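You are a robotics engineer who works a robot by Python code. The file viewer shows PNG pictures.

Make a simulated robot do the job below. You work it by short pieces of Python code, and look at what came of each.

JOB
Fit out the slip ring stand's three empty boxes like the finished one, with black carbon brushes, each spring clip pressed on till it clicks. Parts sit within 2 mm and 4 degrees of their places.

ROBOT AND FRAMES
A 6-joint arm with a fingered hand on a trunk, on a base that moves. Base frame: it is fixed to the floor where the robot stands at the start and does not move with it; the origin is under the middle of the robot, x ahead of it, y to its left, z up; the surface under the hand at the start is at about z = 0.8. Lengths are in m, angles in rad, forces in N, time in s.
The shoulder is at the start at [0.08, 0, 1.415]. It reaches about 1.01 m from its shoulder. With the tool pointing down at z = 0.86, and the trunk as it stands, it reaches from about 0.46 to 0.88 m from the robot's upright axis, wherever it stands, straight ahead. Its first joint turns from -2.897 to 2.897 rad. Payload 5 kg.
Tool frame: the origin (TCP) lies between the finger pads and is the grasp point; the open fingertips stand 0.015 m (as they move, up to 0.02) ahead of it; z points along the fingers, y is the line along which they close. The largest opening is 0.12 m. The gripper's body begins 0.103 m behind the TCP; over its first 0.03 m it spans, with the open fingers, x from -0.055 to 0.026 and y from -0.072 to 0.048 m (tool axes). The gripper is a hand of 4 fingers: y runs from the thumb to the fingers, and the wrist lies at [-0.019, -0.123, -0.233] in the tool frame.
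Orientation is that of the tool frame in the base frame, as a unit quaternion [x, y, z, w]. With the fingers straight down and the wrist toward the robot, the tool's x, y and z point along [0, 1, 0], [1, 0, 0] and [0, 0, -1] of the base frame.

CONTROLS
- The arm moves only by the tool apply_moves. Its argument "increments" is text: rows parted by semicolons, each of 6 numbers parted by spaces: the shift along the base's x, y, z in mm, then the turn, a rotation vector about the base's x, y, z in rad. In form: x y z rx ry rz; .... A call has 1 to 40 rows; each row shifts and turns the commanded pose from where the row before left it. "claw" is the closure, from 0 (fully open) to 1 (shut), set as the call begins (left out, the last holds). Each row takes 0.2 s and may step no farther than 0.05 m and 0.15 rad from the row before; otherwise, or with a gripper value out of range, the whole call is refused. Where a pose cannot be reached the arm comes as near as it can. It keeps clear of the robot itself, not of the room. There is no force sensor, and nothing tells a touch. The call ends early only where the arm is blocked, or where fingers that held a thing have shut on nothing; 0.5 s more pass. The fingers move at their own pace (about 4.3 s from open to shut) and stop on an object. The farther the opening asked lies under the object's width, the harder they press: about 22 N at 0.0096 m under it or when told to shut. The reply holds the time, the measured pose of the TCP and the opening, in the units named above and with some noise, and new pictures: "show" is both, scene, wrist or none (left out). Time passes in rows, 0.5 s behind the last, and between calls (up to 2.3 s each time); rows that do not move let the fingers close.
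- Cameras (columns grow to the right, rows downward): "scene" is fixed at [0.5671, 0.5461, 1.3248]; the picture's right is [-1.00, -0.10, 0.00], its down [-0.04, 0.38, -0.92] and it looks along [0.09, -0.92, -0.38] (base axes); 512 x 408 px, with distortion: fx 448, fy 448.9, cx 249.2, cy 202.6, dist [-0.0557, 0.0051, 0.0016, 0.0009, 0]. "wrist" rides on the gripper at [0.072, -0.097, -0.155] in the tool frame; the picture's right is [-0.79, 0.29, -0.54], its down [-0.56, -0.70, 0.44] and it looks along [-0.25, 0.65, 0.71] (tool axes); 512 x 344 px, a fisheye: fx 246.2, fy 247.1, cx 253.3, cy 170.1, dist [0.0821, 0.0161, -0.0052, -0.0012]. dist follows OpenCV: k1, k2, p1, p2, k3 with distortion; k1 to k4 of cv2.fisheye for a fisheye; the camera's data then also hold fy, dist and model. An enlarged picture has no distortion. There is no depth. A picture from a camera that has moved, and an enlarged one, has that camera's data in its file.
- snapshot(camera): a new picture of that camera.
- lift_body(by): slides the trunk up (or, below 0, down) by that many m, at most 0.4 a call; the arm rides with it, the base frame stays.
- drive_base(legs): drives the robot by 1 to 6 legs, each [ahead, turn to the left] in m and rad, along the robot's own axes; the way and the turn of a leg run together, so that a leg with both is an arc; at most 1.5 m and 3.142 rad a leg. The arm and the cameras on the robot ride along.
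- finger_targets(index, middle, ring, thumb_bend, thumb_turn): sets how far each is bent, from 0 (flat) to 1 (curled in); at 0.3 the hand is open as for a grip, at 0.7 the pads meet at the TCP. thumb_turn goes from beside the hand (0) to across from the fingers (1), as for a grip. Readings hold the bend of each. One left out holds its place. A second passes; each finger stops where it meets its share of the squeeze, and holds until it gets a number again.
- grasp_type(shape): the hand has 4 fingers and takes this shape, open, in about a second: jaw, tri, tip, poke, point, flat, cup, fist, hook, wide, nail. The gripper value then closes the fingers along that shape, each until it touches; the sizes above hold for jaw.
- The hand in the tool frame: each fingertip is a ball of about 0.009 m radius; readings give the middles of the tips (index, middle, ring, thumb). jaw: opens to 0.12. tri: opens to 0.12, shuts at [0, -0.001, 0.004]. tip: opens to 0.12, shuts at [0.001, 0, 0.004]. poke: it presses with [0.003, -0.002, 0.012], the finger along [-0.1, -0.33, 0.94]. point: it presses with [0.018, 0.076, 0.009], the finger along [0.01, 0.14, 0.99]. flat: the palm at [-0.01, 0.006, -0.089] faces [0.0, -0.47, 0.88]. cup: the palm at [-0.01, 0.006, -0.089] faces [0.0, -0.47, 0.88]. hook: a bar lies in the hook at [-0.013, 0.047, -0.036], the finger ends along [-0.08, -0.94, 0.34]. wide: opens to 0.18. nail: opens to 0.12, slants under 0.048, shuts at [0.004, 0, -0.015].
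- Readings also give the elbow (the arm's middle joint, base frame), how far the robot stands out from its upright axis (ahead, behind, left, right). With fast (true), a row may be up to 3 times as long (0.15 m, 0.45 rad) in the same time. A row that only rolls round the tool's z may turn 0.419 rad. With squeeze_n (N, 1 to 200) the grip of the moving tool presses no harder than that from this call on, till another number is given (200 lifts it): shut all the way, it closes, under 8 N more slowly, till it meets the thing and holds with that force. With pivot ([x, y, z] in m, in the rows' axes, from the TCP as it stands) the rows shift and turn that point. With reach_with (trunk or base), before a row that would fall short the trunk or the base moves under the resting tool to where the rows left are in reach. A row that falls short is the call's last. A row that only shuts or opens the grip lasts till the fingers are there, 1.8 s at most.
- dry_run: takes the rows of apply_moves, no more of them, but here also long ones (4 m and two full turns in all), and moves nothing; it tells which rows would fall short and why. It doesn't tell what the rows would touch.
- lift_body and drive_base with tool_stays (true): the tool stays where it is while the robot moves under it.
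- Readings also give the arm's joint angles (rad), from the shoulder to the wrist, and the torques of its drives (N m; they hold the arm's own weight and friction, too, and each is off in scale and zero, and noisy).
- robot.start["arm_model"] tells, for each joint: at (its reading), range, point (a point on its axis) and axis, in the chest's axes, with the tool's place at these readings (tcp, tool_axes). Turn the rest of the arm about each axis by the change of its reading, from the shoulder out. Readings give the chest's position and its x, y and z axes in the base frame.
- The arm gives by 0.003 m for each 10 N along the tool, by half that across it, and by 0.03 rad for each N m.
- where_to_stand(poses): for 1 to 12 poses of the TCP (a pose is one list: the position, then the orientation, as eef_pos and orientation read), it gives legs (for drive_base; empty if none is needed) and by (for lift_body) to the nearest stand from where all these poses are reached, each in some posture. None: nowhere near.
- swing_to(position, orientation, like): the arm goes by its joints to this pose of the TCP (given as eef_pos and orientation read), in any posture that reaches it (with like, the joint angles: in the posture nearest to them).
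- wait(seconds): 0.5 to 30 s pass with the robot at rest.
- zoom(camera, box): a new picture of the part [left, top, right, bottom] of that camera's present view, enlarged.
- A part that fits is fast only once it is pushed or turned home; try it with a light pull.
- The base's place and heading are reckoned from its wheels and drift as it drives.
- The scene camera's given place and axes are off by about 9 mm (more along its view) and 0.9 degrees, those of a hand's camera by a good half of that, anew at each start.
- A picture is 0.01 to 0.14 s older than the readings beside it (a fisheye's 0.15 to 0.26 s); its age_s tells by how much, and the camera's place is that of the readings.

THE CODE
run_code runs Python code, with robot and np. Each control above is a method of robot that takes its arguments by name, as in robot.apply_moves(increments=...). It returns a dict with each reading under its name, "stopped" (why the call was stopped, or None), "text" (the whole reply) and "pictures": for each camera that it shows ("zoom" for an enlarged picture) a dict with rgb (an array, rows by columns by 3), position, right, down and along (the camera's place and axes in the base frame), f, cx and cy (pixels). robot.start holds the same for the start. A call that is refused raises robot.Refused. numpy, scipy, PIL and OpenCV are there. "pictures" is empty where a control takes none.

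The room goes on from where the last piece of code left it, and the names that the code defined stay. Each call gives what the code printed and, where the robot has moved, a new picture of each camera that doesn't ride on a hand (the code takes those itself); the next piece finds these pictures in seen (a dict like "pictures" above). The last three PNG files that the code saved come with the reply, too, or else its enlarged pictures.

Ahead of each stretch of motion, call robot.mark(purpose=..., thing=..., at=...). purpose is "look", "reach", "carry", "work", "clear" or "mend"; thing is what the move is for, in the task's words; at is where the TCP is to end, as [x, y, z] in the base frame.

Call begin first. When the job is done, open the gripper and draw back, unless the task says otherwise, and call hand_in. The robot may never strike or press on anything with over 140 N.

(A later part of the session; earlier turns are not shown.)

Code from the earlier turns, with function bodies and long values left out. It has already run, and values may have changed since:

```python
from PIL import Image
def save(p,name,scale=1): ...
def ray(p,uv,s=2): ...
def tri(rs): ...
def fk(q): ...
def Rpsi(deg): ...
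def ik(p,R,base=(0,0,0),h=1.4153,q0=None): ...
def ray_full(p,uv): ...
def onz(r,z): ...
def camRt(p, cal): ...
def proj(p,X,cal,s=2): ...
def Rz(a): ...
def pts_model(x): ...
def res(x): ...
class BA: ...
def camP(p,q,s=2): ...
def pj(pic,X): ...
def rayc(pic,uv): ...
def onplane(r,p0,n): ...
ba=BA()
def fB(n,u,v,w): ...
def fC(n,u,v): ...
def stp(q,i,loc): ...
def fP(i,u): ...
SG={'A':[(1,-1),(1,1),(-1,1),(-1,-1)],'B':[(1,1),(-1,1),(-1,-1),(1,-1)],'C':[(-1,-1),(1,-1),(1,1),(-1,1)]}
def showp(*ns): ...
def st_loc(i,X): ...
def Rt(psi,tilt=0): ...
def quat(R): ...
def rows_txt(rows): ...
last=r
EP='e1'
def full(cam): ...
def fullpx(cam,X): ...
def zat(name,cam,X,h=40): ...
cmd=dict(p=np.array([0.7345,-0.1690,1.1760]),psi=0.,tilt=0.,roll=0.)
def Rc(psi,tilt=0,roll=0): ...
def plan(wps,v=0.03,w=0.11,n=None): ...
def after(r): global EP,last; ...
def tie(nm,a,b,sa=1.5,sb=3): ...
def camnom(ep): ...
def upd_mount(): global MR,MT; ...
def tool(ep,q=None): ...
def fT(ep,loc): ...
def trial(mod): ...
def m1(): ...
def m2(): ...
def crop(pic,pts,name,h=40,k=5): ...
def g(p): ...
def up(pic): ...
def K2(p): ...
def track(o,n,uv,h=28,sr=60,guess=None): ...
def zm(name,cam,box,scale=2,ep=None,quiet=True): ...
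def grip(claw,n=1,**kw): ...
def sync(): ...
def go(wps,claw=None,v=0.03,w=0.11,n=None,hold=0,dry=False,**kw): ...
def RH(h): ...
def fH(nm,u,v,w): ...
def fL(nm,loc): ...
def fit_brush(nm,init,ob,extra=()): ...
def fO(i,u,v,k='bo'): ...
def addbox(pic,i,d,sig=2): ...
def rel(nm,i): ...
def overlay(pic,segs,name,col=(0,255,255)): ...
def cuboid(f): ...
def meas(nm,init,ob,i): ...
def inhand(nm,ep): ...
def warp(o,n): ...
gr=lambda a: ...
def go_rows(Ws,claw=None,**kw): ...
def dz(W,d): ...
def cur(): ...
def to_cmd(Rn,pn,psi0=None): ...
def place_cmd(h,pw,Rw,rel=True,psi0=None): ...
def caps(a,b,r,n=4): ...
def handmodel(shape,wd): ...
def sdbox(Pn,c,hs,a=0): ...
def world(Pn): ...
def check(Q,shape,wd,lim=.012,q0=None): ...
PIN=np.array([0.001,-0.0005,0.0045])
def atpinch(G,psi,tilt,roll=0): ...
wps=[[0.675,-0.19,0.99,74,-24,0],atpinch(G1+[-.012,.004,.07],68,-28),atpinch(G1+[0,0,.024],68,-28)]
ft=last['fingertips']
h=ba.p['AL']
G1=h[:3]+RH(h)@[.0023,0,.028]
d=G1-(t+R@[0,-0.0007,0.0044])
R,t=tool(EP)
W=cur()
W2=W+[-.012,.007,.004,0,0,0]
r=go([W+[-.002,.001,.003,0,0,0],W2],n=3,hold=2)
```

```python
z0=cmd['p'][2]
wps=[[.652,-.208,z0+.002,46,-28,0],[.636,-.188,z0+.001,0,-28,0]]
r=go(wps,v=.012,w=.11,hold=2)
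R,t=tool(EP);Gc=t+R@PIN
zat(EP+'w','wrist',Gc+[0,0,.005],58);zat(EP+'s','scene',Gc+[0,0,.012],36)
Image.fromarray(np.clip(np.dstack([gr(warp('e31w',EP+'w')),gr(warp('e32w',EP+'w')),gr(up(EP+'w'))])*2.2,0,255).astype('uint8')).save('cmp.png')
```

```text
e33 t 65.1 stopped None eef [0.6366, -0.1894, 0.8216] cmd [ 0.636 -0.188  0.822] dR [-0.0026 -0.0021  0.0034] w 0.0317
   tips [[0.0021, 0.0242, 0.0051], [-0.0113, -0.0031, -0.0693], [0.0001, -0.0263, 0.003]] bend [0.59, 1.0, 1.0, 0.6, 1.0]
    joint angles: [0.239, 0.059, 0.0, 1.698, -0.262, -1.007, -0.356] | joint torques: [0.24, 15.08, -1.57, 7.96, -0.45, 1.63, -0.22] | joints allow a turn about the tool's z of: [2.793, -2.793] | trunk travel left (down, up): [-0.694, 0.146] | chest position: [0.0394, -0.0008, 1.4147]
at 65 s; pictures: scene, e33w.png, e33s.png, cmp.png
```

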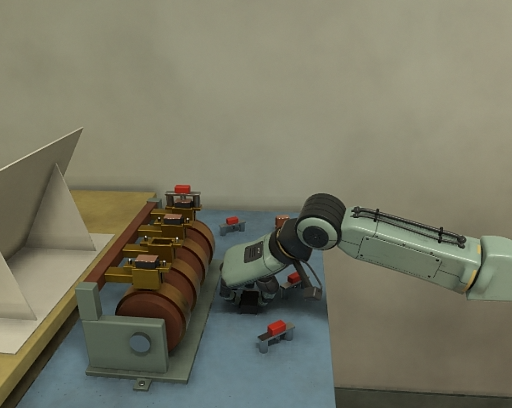

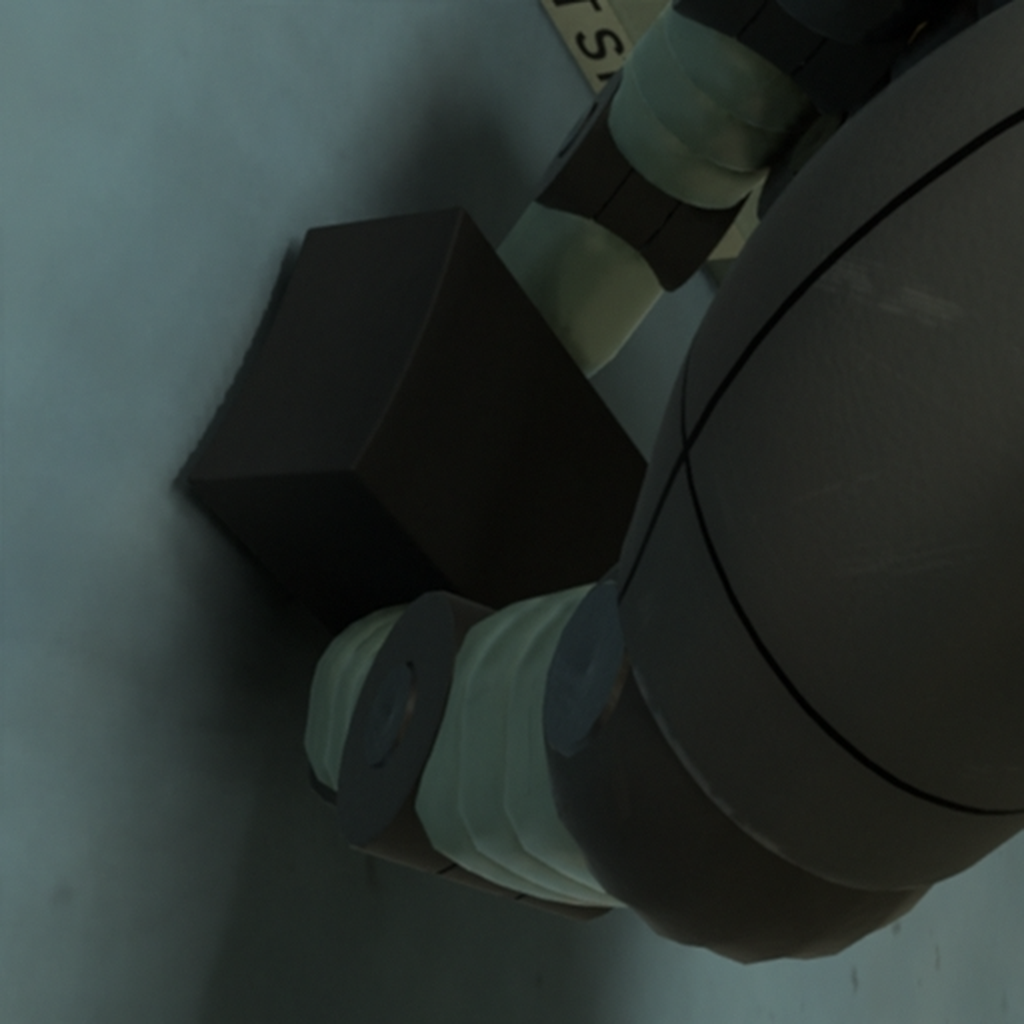

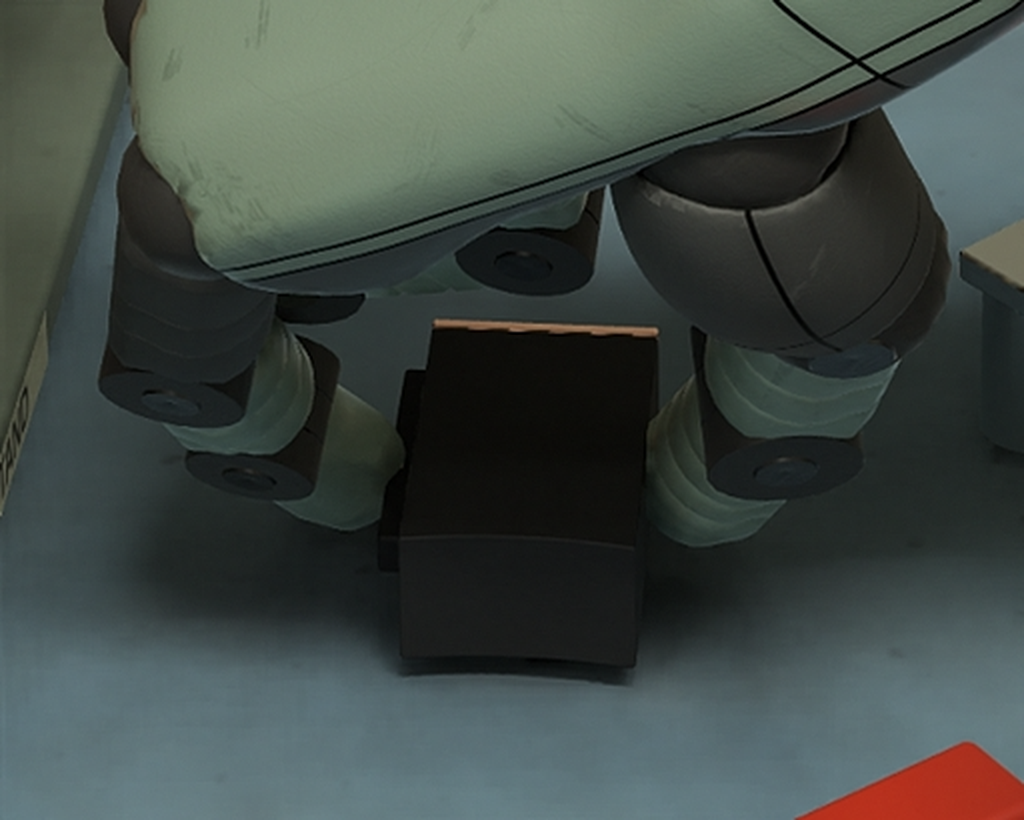

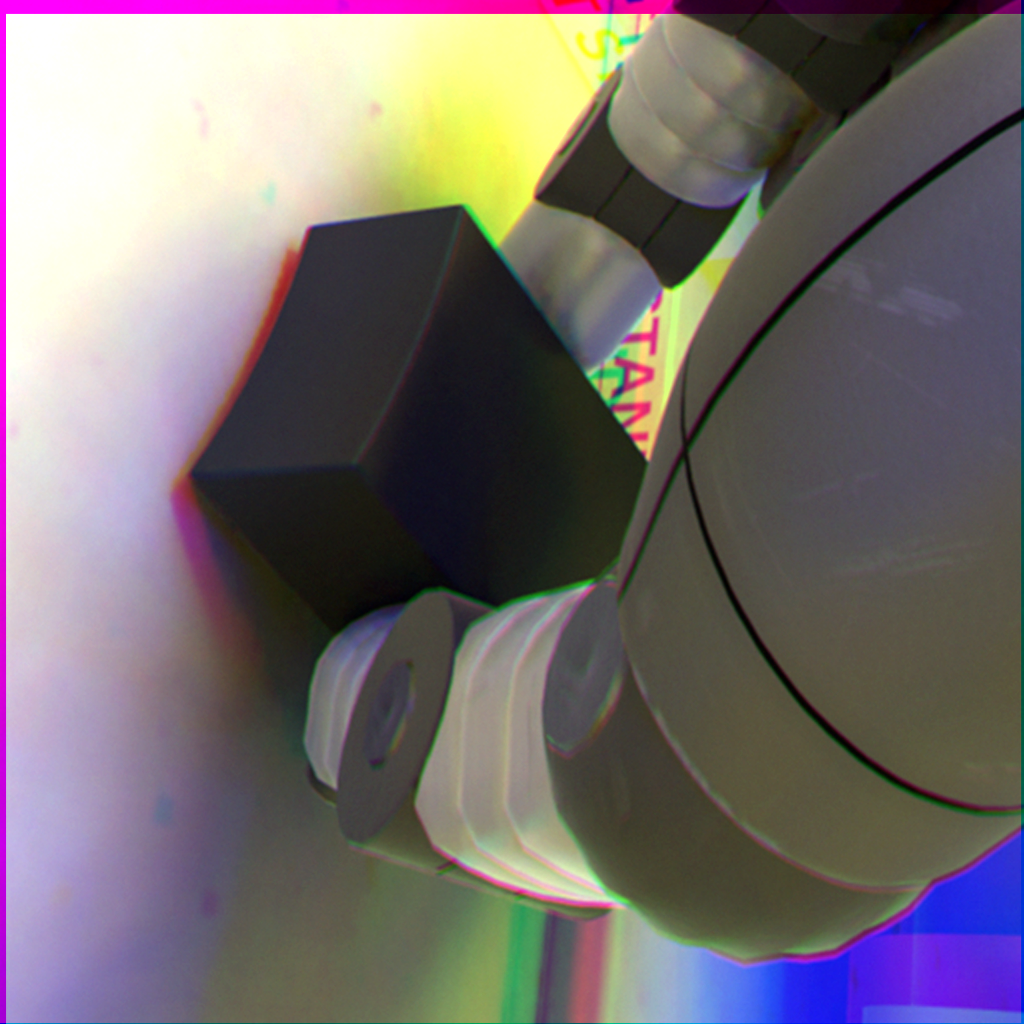

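```python
W=cur()
go_rows([dz(W,-.003),dz(W,-.0052)])
grip(0.615,n=1)
Gc=cmd['p']+Rc(0,-28)@PIN
wps=[atpinch(Gc+[0,-.001,.004],0,-15),atpinch(Gc+[0,-.003,.005],0,40)]
r=go(wps,v=.01,w=.125,hold=2)
zat(EP+'w','wrist',Gc+[0,0,.005],58);zat(EP+'s','scene',Gc+[0,0,.012],36)
```

```text
e34 t 65.8 stopped None eef [0.6355, -0.1886, 0.8166] cmd [ 0.636  -0.188   0.8168] dR [-0.0026 -0.0021  0.0034] w 0.0317
   tips [[0.0021, 0.0242, 0.0051], [-0.0113, -0.0031, -0.0693], [0.0001, -0.0263, 0.003]] bend [0.59, 1.0, 1.0, 0.6, 1.0]
    joint angles: [0.241, 0.058, 0.0, 1.682, -0.265, -0.99, -0.353] | joint torques: [-0.91, 14.86, -1.77, 7.13, -0.33, 1.29, -0.08] | joints allow a turn about the tool's z of: [2.618, -2.793] | trunk travel left (down, up): [-0.694, 0.146] | chest position: [0.0392, -0.0007, 1.4147]
e35 t 67.5 stopped None eef [0.6353, -0.1884, 0.8162] cmd [ 0.636  -0.188   0.8168] dR [-0.0026 -0.0021  0.0034] w 0.0449
   tips [[0.0008, 0.0282, 0.0039], [-0.0112, -0.0038, -0.0589], [0.0003, -0.0285, 0.0029]] bend [0.57, 0.95, 0.97, 0.56, 1.0]
    joint angles: [0.241, 0.058, 0.0, 1.682, -0.264, -0.991, -0.354] | joint torques: [0.03, 14.22, -2.45, 7.22, -0.28, 1.41, -0.12] | joints allow a turn about the tool's z of: [2.618, -2.793] | trunk travel left (down, up): [-0.694, 0.146] | chest position: [0.0392, -0.0007, 1.4147]
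e36 t 70.5 stopped None eef [0.6361, -0.1964, 0.82] cmd [ 0.636  -0.1959  0.8201] dR [ 0.0017 -0.0028  0.0035] w 0.0455
   tips [[-0.0002, 0.0319, 0.0045], [-0.0124, -0.0049, -0.0561], [0.0003, -0.033, 0.0037]] bend [0.54, 0.93, 0.95, 0.55, 1.0]
    joint angles: [0.745, 0.415, 0.0, 1.052, 0.923, -1.415, -0.634] | joint torques: [0.25, 21.99, -1.72, 6.3, 1.69, 0.01, -0.3] | joints allow a turn about the tool's z of: [2.443, -0.524] | trunk travel left (down, up): [-0.694, 0.146] | chest position: [0.0394, -0.0008, 1.4147]
at 71 s; pictures: scene, e36w.png, e36s.png
```

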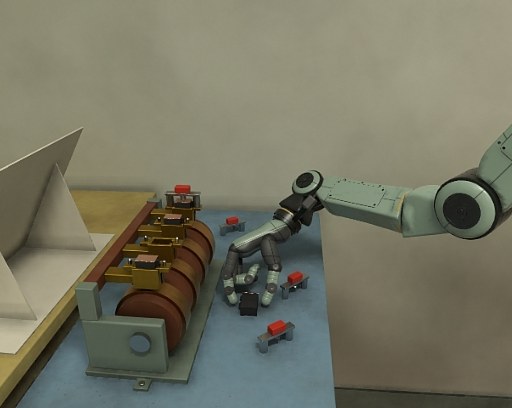

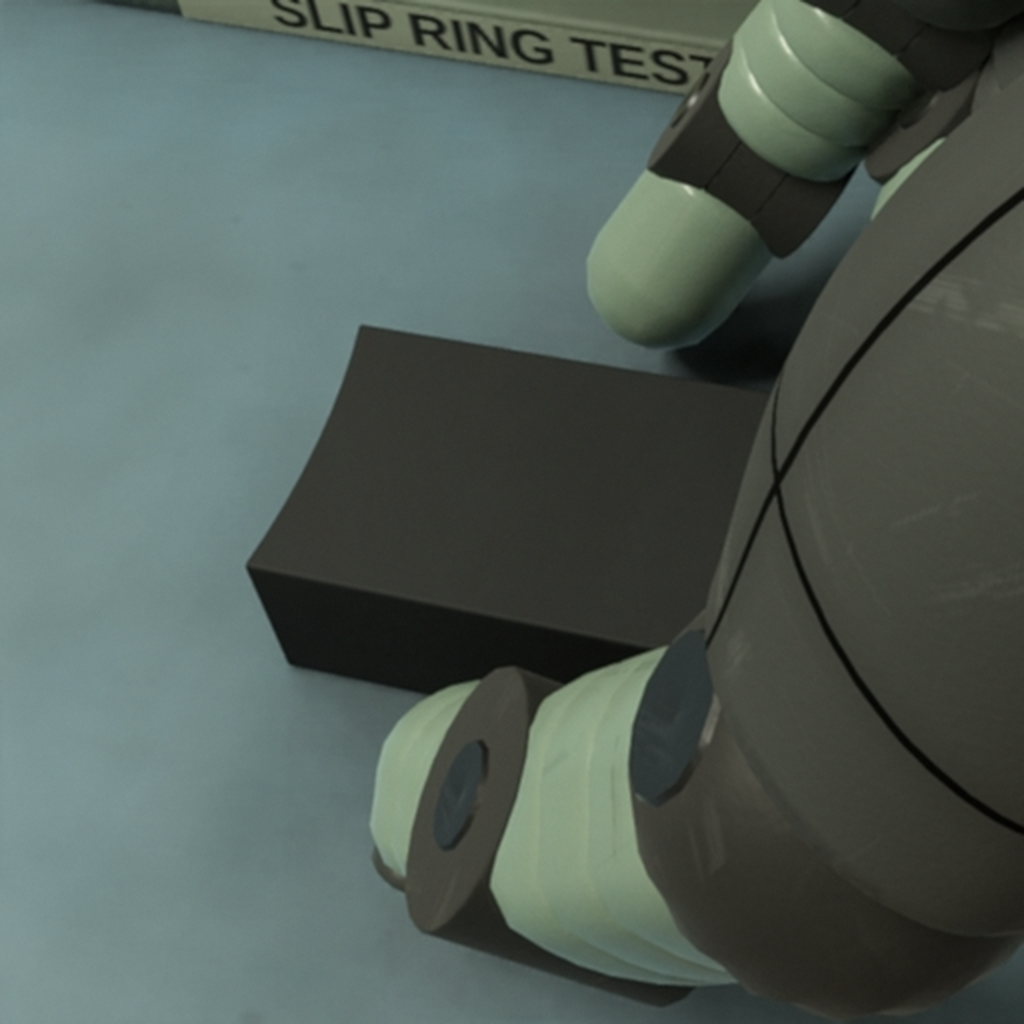

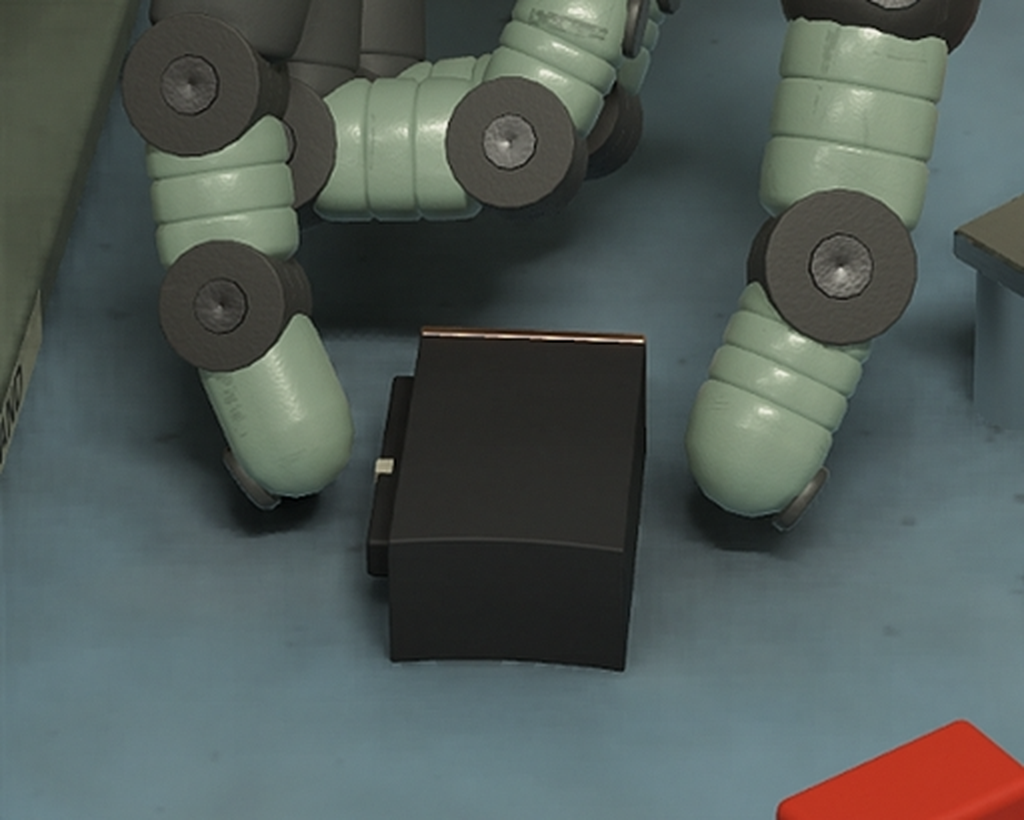

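```python
h=fit_brush('AL2',[.633,-.16,.81,np.pi/2,0,0],[('e36w',(1,1,0),(361,324)),('e36w',(-1,1,0),(246,566)),('e36w',(-1,-1,0),(289,664)),
('e36s',(1,1,1),(422,327)),('e36s',(-1,1,1),(645,335)),('e36s',(1,1,0),(388,541)),('e36s',(-1,1,0),(625,551)),('e36s',(1,-1,0),(391,661)),('e36s',(-1,-1,0),(625,671))],extra=['e36'])
R,t=tool(EP,ba.p);ft=last['fingertips']
for i in (0,3): print(RH(h).T@(t+R@ft[i]-h[:3])*1000)
G2=h[:3]+RH(h)@[.002,0,.031];G2[2]=h[2]+.0008
d=G2-(t+R@[0,-0.0006,0.0044]);print(d, np.degrees(np.arctan2(R[1,1],R[0,1])))
W=np.r_[cmd['p']+d,np.degrees(h[5])-.2,40,0]
go_rows([dz(W,.002),W])
grip(1.0,n=3,squeeze_n=7)
R,t=tool(EP);print('balls',t+R@last['fingertips'][0],t+R@last['fingertips'][3])
zat(EP+'w','wrist',G2+[0,0,.005],58);zat(EP+'s','scene',G2+[0,0,.012],36)
```

```text
rms 0.4977211144416603
AL2 [ 0.6343 -0.1649  0.8098] [89.9765 -0.2218  0.7938] sd [0.1149 0.4402 0.3343] [0.2534 0.2859 0.1925] [array([-0.    ,  0.0001, -0.0001,  0.0001,  0.0003,  0.0003])]
[32.4811  6.3718 30.7576]
[-32.4114   7.583   30.1291]
[ 0.0021 -0.0007 -0.0059] 0.12131803274571133
e37 t 71.4 stopped None eef [0.6374, -0.1981, 0.8149] cmd [ 0.6381 -0.1966  0.8142] dR [ 0.0017 -0.003   0.0021] w 0.0459
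   tips [[0.0005, 0.0316, 0.0053], [-0.0124, -0.0049, -0.0561], [0.003, -0.0342, 0.0043]] bend [0.54, 0.93, 0.95, 0.55, 1.0]
    joint angles: [0.742, 0.436, 0.0, 1.004, 0.927, -1.405, -0.66] | joint torques: [-0.23, 20.44, -1.74, 5.31, 0.65, 0.43, -0.38] | joints allow a turn about the tool's z of: [2.269, -0.349] | trunk travel left (down, up): [-0.694, 0.146] | chest position: [0.0387, -0.0004, 1.4147]
e38 t 73.3 stopped None eef [0.6375, -0.1985, 0.8147] cmd [ 0.6381 -0.1966  0.8142] dR [ 0.0017 -0.003   0.0021] w 0.0312
   tips [[0.0016, 0.0236, 0.0051], [-0.0106, -0.0047, -0.0666], [0.0019, -0.0268, 0.0042]] bend [0.6, 0.99, 1.0, 0.59, 1.0]
    joint angles: [0.744, 0.435, 0.0, 1.005, 0.927, -1.405, -0.66] | joint torques: [-0.98, 21.48, -2.22, 4.61, 0.92, 0.19, -0.37] | joints allow a turn about the tool's z of: [2.269, -0.349] | trunk travel left (down, up): [-0.694, 0.146] | chest position: [0.0388, -0.0007, 1.4147]
balls [ 0.661  -0.1947  0.8125] [ 0.6106 -0.1955  0.8133]
at 73 s; pictures: scene, e38w.png, e38s.png
```

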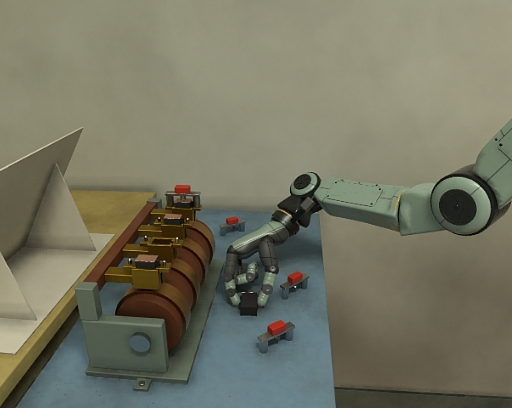

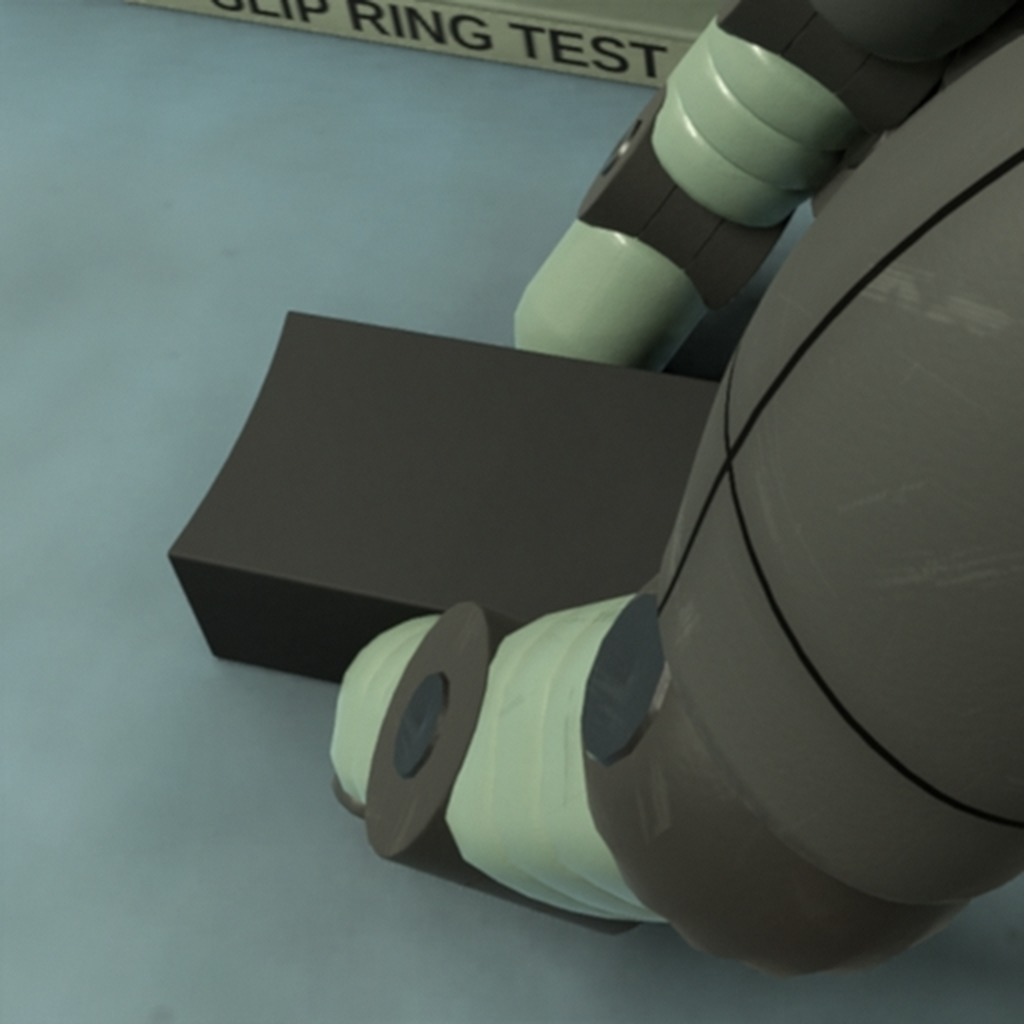

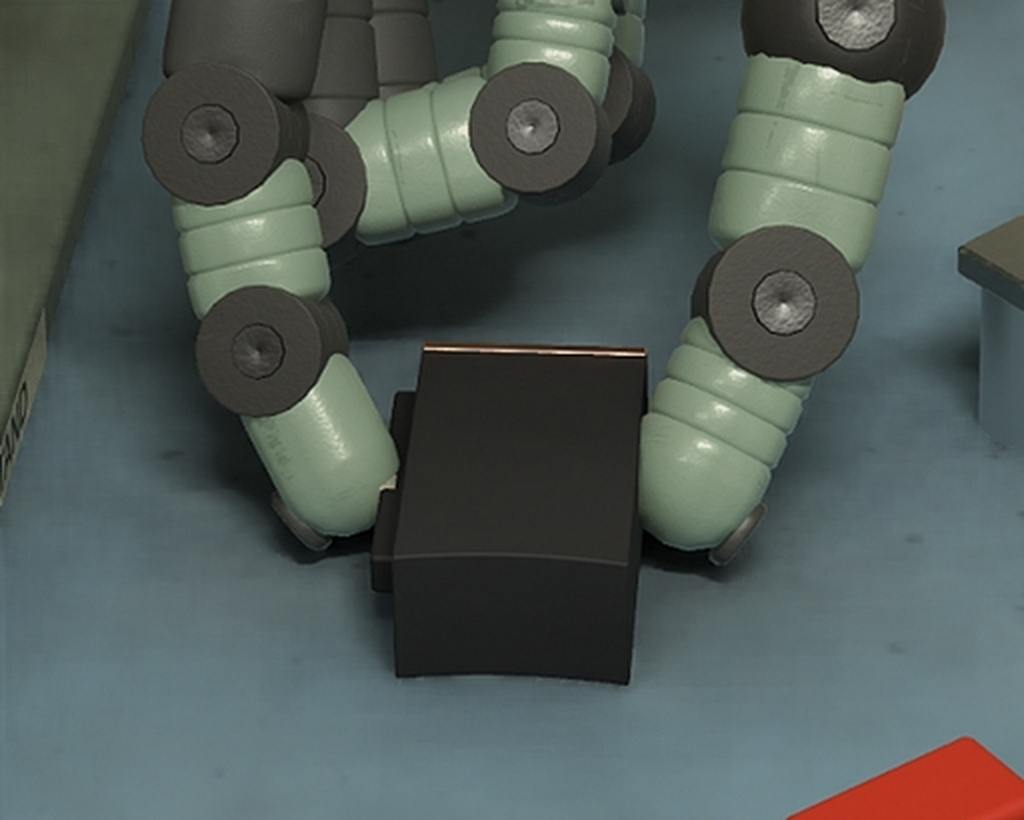

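```python
ps0=cmd['psi'];Gc=cmd['p']+Rc(ps0,40)@PIN;zc0=Gc[2]+0.0012-0.0122
def up_pose(th,cl=.004): return atpinch([Gc[0],Gc[1],zc0+.030*np.sin(np.radians(th))+.0122*np.cos(np.radians(th))+cl],ps0,40-th)
go_rows([up_pose(0,.002),up_pose(2,.004),up_pose(6),up_pose(12),up_pose(12),up_pose(12)])
zat(EP+'w','wrist',G2+[0,0,.015],58);zat(EP+'s','scene',G2+[0,0,.012],36)
Image.fromarray(np.clip(np.dstack([gr(warp('e38w',EP+'w')),gr(up(EP+'w')),gr(up(EP+'w'))])*1.5,0,255).astype('uint8')).save('cmp.png')
```

```text
e39 t 75.0 stopped None eef [0.6376, -0.1964, 0.8242] cmd [ 0.638  -0.1959  0.8261] dR [ 0.0013 -0.0041  0.0003] w 0.0307
   tips [[0.0016, 0.0236, 0.0051], [-0.0111, -0.0033, -0.0684], [0.0011, -0.026, 0.0036]] bend [0.59, 1.0, 1.0, 0.59, 1.0]
    joint angles: [0.688, 0.333, 0.0, 1.285, 0.761, -1.381, -0.588] | joint torques: [-0.22, 21.73, -1.9, 6.46, 1.71, 0.36, -0.15] | joints allow a turn about the tool's z of: [2.618, -0.873] | trunk travel left (down, up): [-0.694, 0.146] | chest position: [0.0394, -0.0006, 1.4147]
at 75 s; pictures: scene, e39w.png, e39s.png, cmp.png
```

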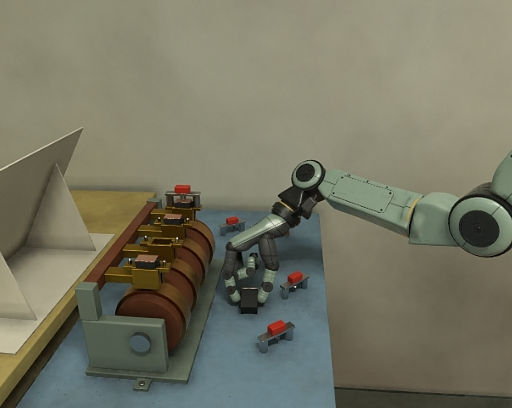

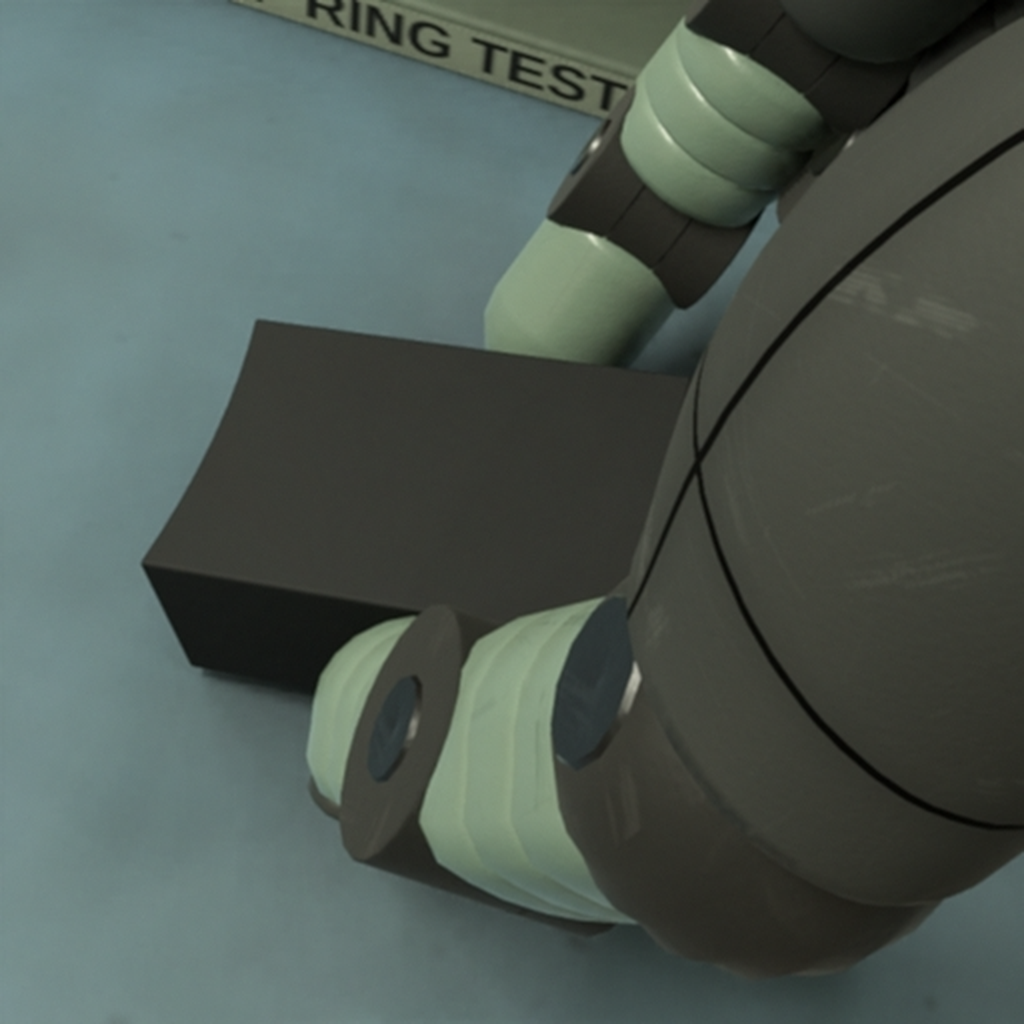

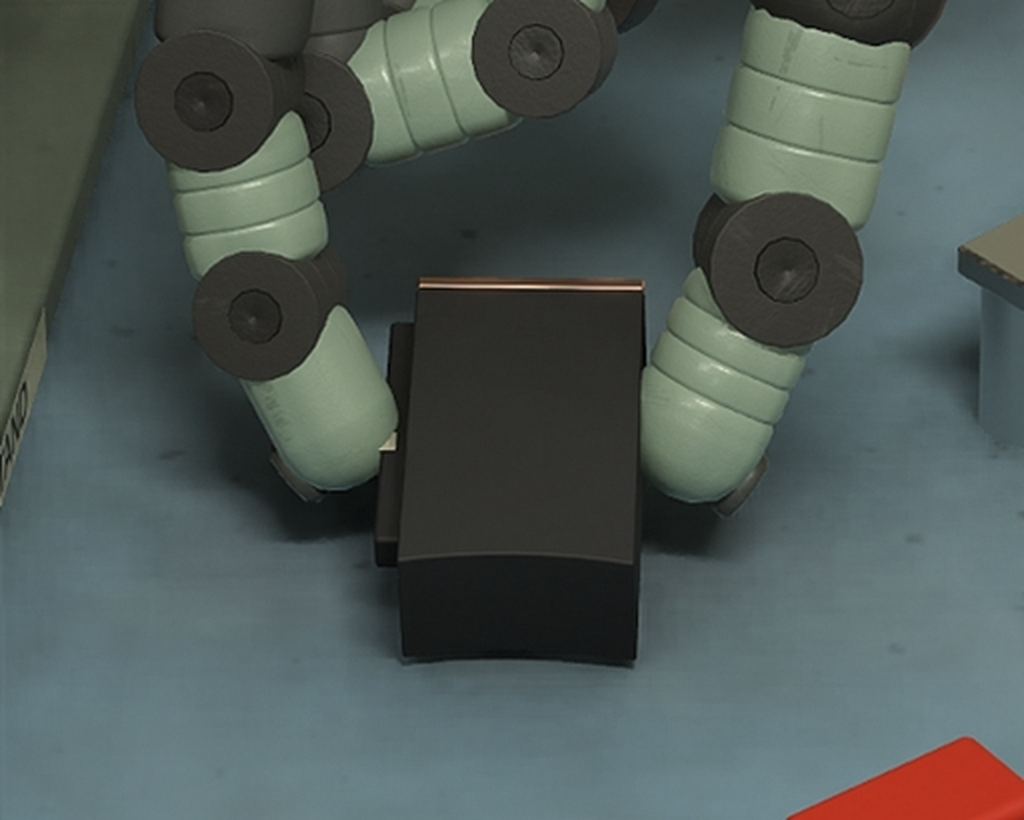

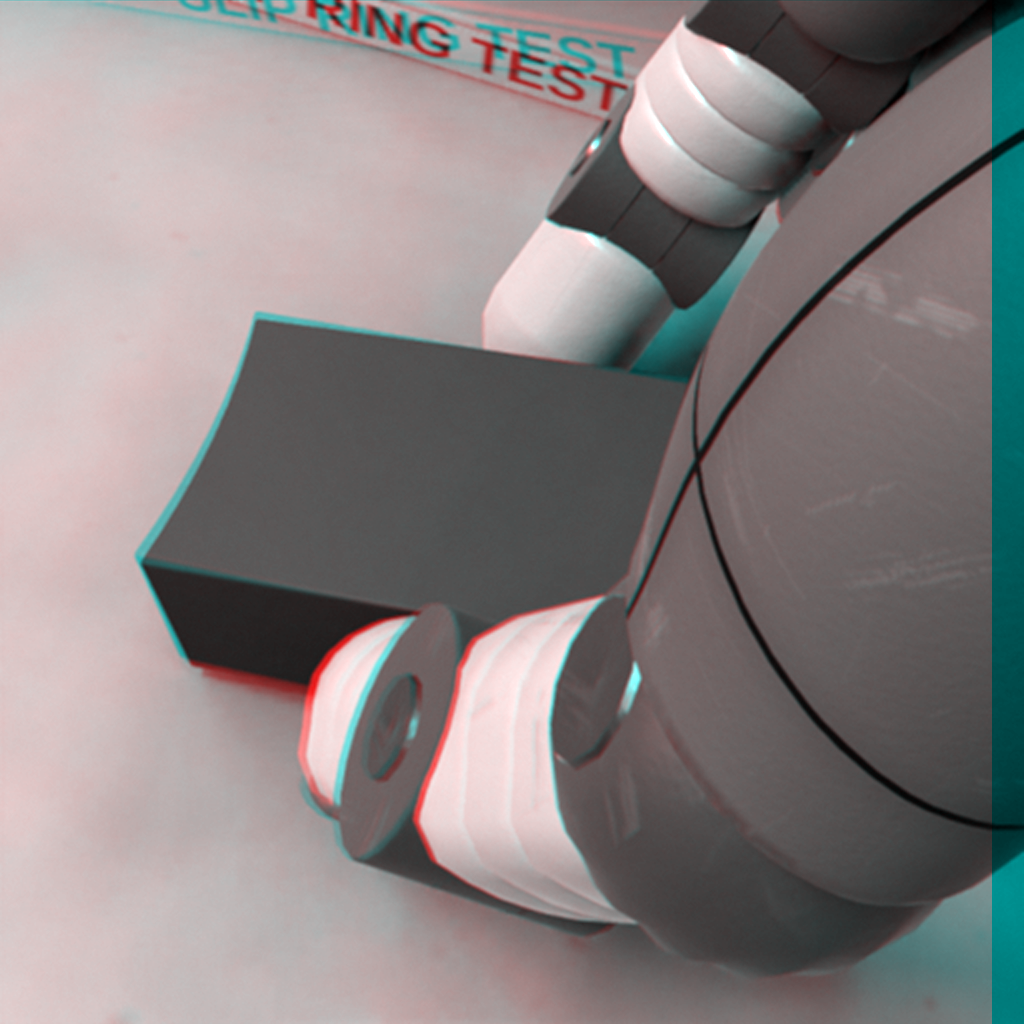

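```python
ths=[15,20,26,33,40,47,54,61,68,75,81,86,89,90,90,90]
Ws=[up_pose(th,.0055 if th<80 else .005) for th in ths]
check(Ws[::3],'tip',.035,lim=.01)
go_rows(Ws)
zat(EP+'w','wrist',G2+[0,0,.02],58);zat(EP+'s','scene',G2+[0,0,.015],36)
```

```text
[ 0.638 -0.196  0.829  0.594 25.     0.   ] [ 0.67  0.31  1.35  0.71 -1.38 -0.57]  
[ 0.638 -0.194  0.837  0.594  7.     0.   ] [ 0.55  0.21  1.59  0.43 -1.31 -0.53]  
[  0.638  -0.193   0.842   0.594 -14.      0.   ] [ 0.38  0.12  1.74  0.05 -1.17 -0.47]  
[  0.638  -0.191   0.842   0.594 -35.      0.   ] [ 0.19  0.05  1.73 -0.4  -1.02 -0.34]  
[  0.638  -0.19    0.839   0.594 -49.      0.   ] [ 0.07  0.03  1.65 -0.75 -0.94 -0.17]  
[  0.638  -0.19    0.839   0.594 -50.      0.   ] [ 0.06  0.03  1.64 -0.78 -0.94 -0.15]  
e40 t 78.3 stopped None eef [0.6375, -0.1912, 0.8377] cmd [ 0.638  -0.1901  0.8391] dR [-0.0021 -0.001   0.0042] w 0.0301
   tips [[0.0016, 0.0236, 0.0051], [-0.0106, -0.0024, -0.0692], [0.0021, -0.0255, 0.0038]] bend [0.59, 1.0, 1.0, 0.59, 1.0]
    joint angles: [0.065, 0.031, 0.0, 1.634, -0.782, -0.93, -0.15] | joint torques: [0.44, 14.65, -2.07, 8.63, -1.27, 1.16, -0.1] | joints allow a turn about the tool's z of: [1.92, -2.618] | trunk travel left (down, up): [-0.694, 0.146] | chest position: [0.0394, -0.0007, 1.4147]
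at 78 s; pictures: scene, e40w.png, e40s.png
```

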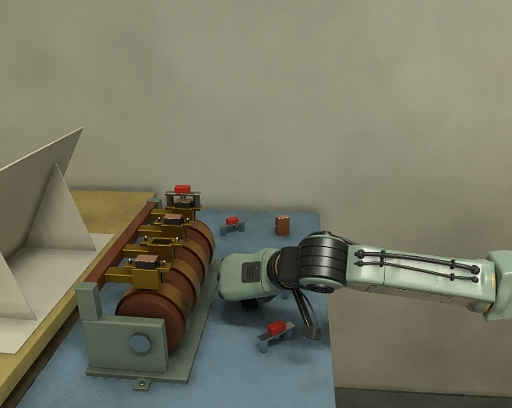

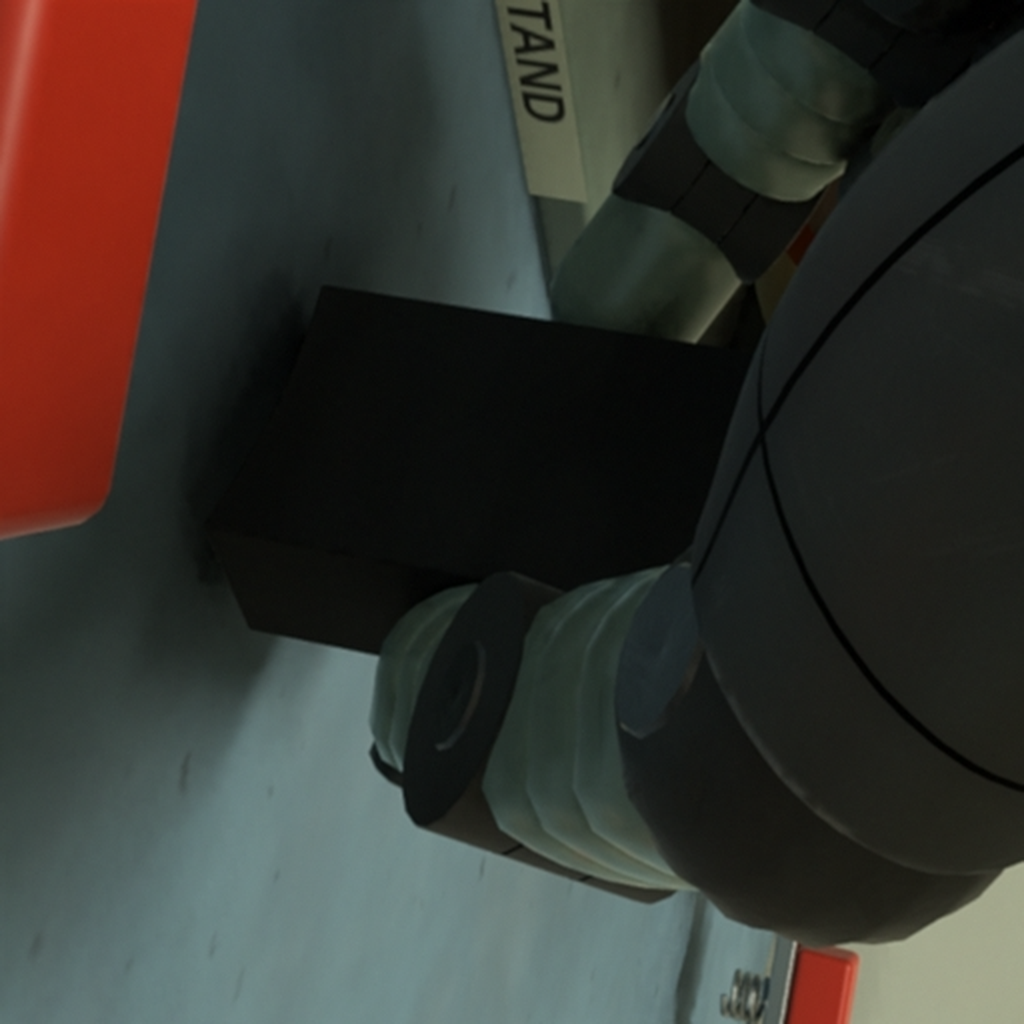

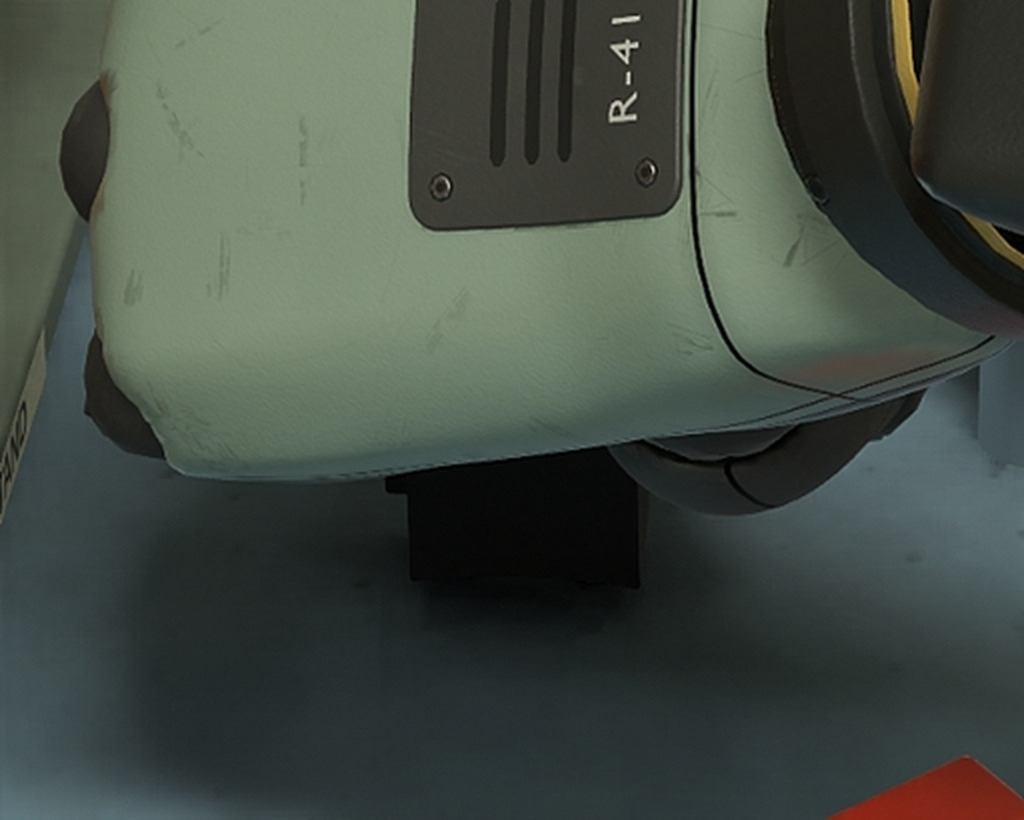

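```python
h=fit_brush('AU',[.634,-.196,.804,0,0,0],[('e40w',(1,1,0),(323,285)),('e40w',(-1,1,0),(207,530)),('e40w',(-1,-1,0),(250,630)),
('e40s',(1,1,0),(410,580)),('e40s',(-1,1,0),(640,588))],extra=['e40'])
low=[fH('AU',u,v,0)(ba.p)[2]-ba.p['zt'][0] for u,v in SG['A']];print(np.array(low)*1000)
dn=float(np.clip(np.mean(low),0.002,0.005))
W=cur();go_rows([dz(W,-dn*.6),dz(W,-dn)])
grip(0.6,n=3)
zat(EP+'w','wrist',G2+[0,0,.02],58);zat(EP+'s','scene',G2+[0,0,.015],36)
```

```text
rms 0.5900684314170557
AU [ 0.6343 -0.1954  0.8044] [0.4899 0.9873 0.6774] sd [0.2183 0.8272 0.593 ] [0.6904 0.4773 0.5928] [array([ 0.0001,  0.0001, -0.0001,  0.0002, -0.0002,  0.0001])]
[3.5191 3.6872 4.233  4.065 ]
e41 t 79.0 stopped None eef [0.6389, -0.1913, 0.8344] cmd [ 0.638  -0.1901  0.8352] dR [-0.0047  0.0003  0.0004] w 0.0301
   tips [[0.0016, 0.0236, 0.0051], [-0.0106, -0.0024, -0.0692], [0.0021, -0.0255, 0.0038]] bend [0.59, 1.0, 1.0, 0.59, 1.0]
    joint angles: [0.065, 0.031, 0.0, 1.621, -0.787, -0.923, -0.141] | joint torques: [-0.55, 14.11, -2.05, 7.3, -1.06, 1.08, -0.03] | joints allow a turn about the tool's z of: [1.745, -2.618] | trunk travel left (down, up): [-0.694, 0.146] | chest position: [0.0393, -0.0007, 1.4147]
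e42 t 80.7 stopped None eef [0.6369, -0.1911, 0.8317] cmd [ 0.638  -0.1901  0.8352] dR [-0.0008  0.0002  0.0036] w 0.0462
   tips [[-0.0004, 0.0327, 0.005], [-0.0107, -0.0051, -0.0566], [0.0, -0.034, 0.0045]] bend [0.53, 0.93, 0.95, 0.55, 1.0]
    joint angles: [0.065, 0.031, 0.0, 1.62, -0.787, -0.923, -0.14] | joint torques: [-0.1, 13.39, -2.0, 7.53, -1.24, 1.09, -0.06] | joints allow a turn about the tool's z of: [1.745, -2.618] | trunk travel left (down, up): [-0.694, 0.146] | chest position: [0.0394, -0.0007, 1.4147]
at 81 s; pictures: scene, e42w.png, e42s.png
```

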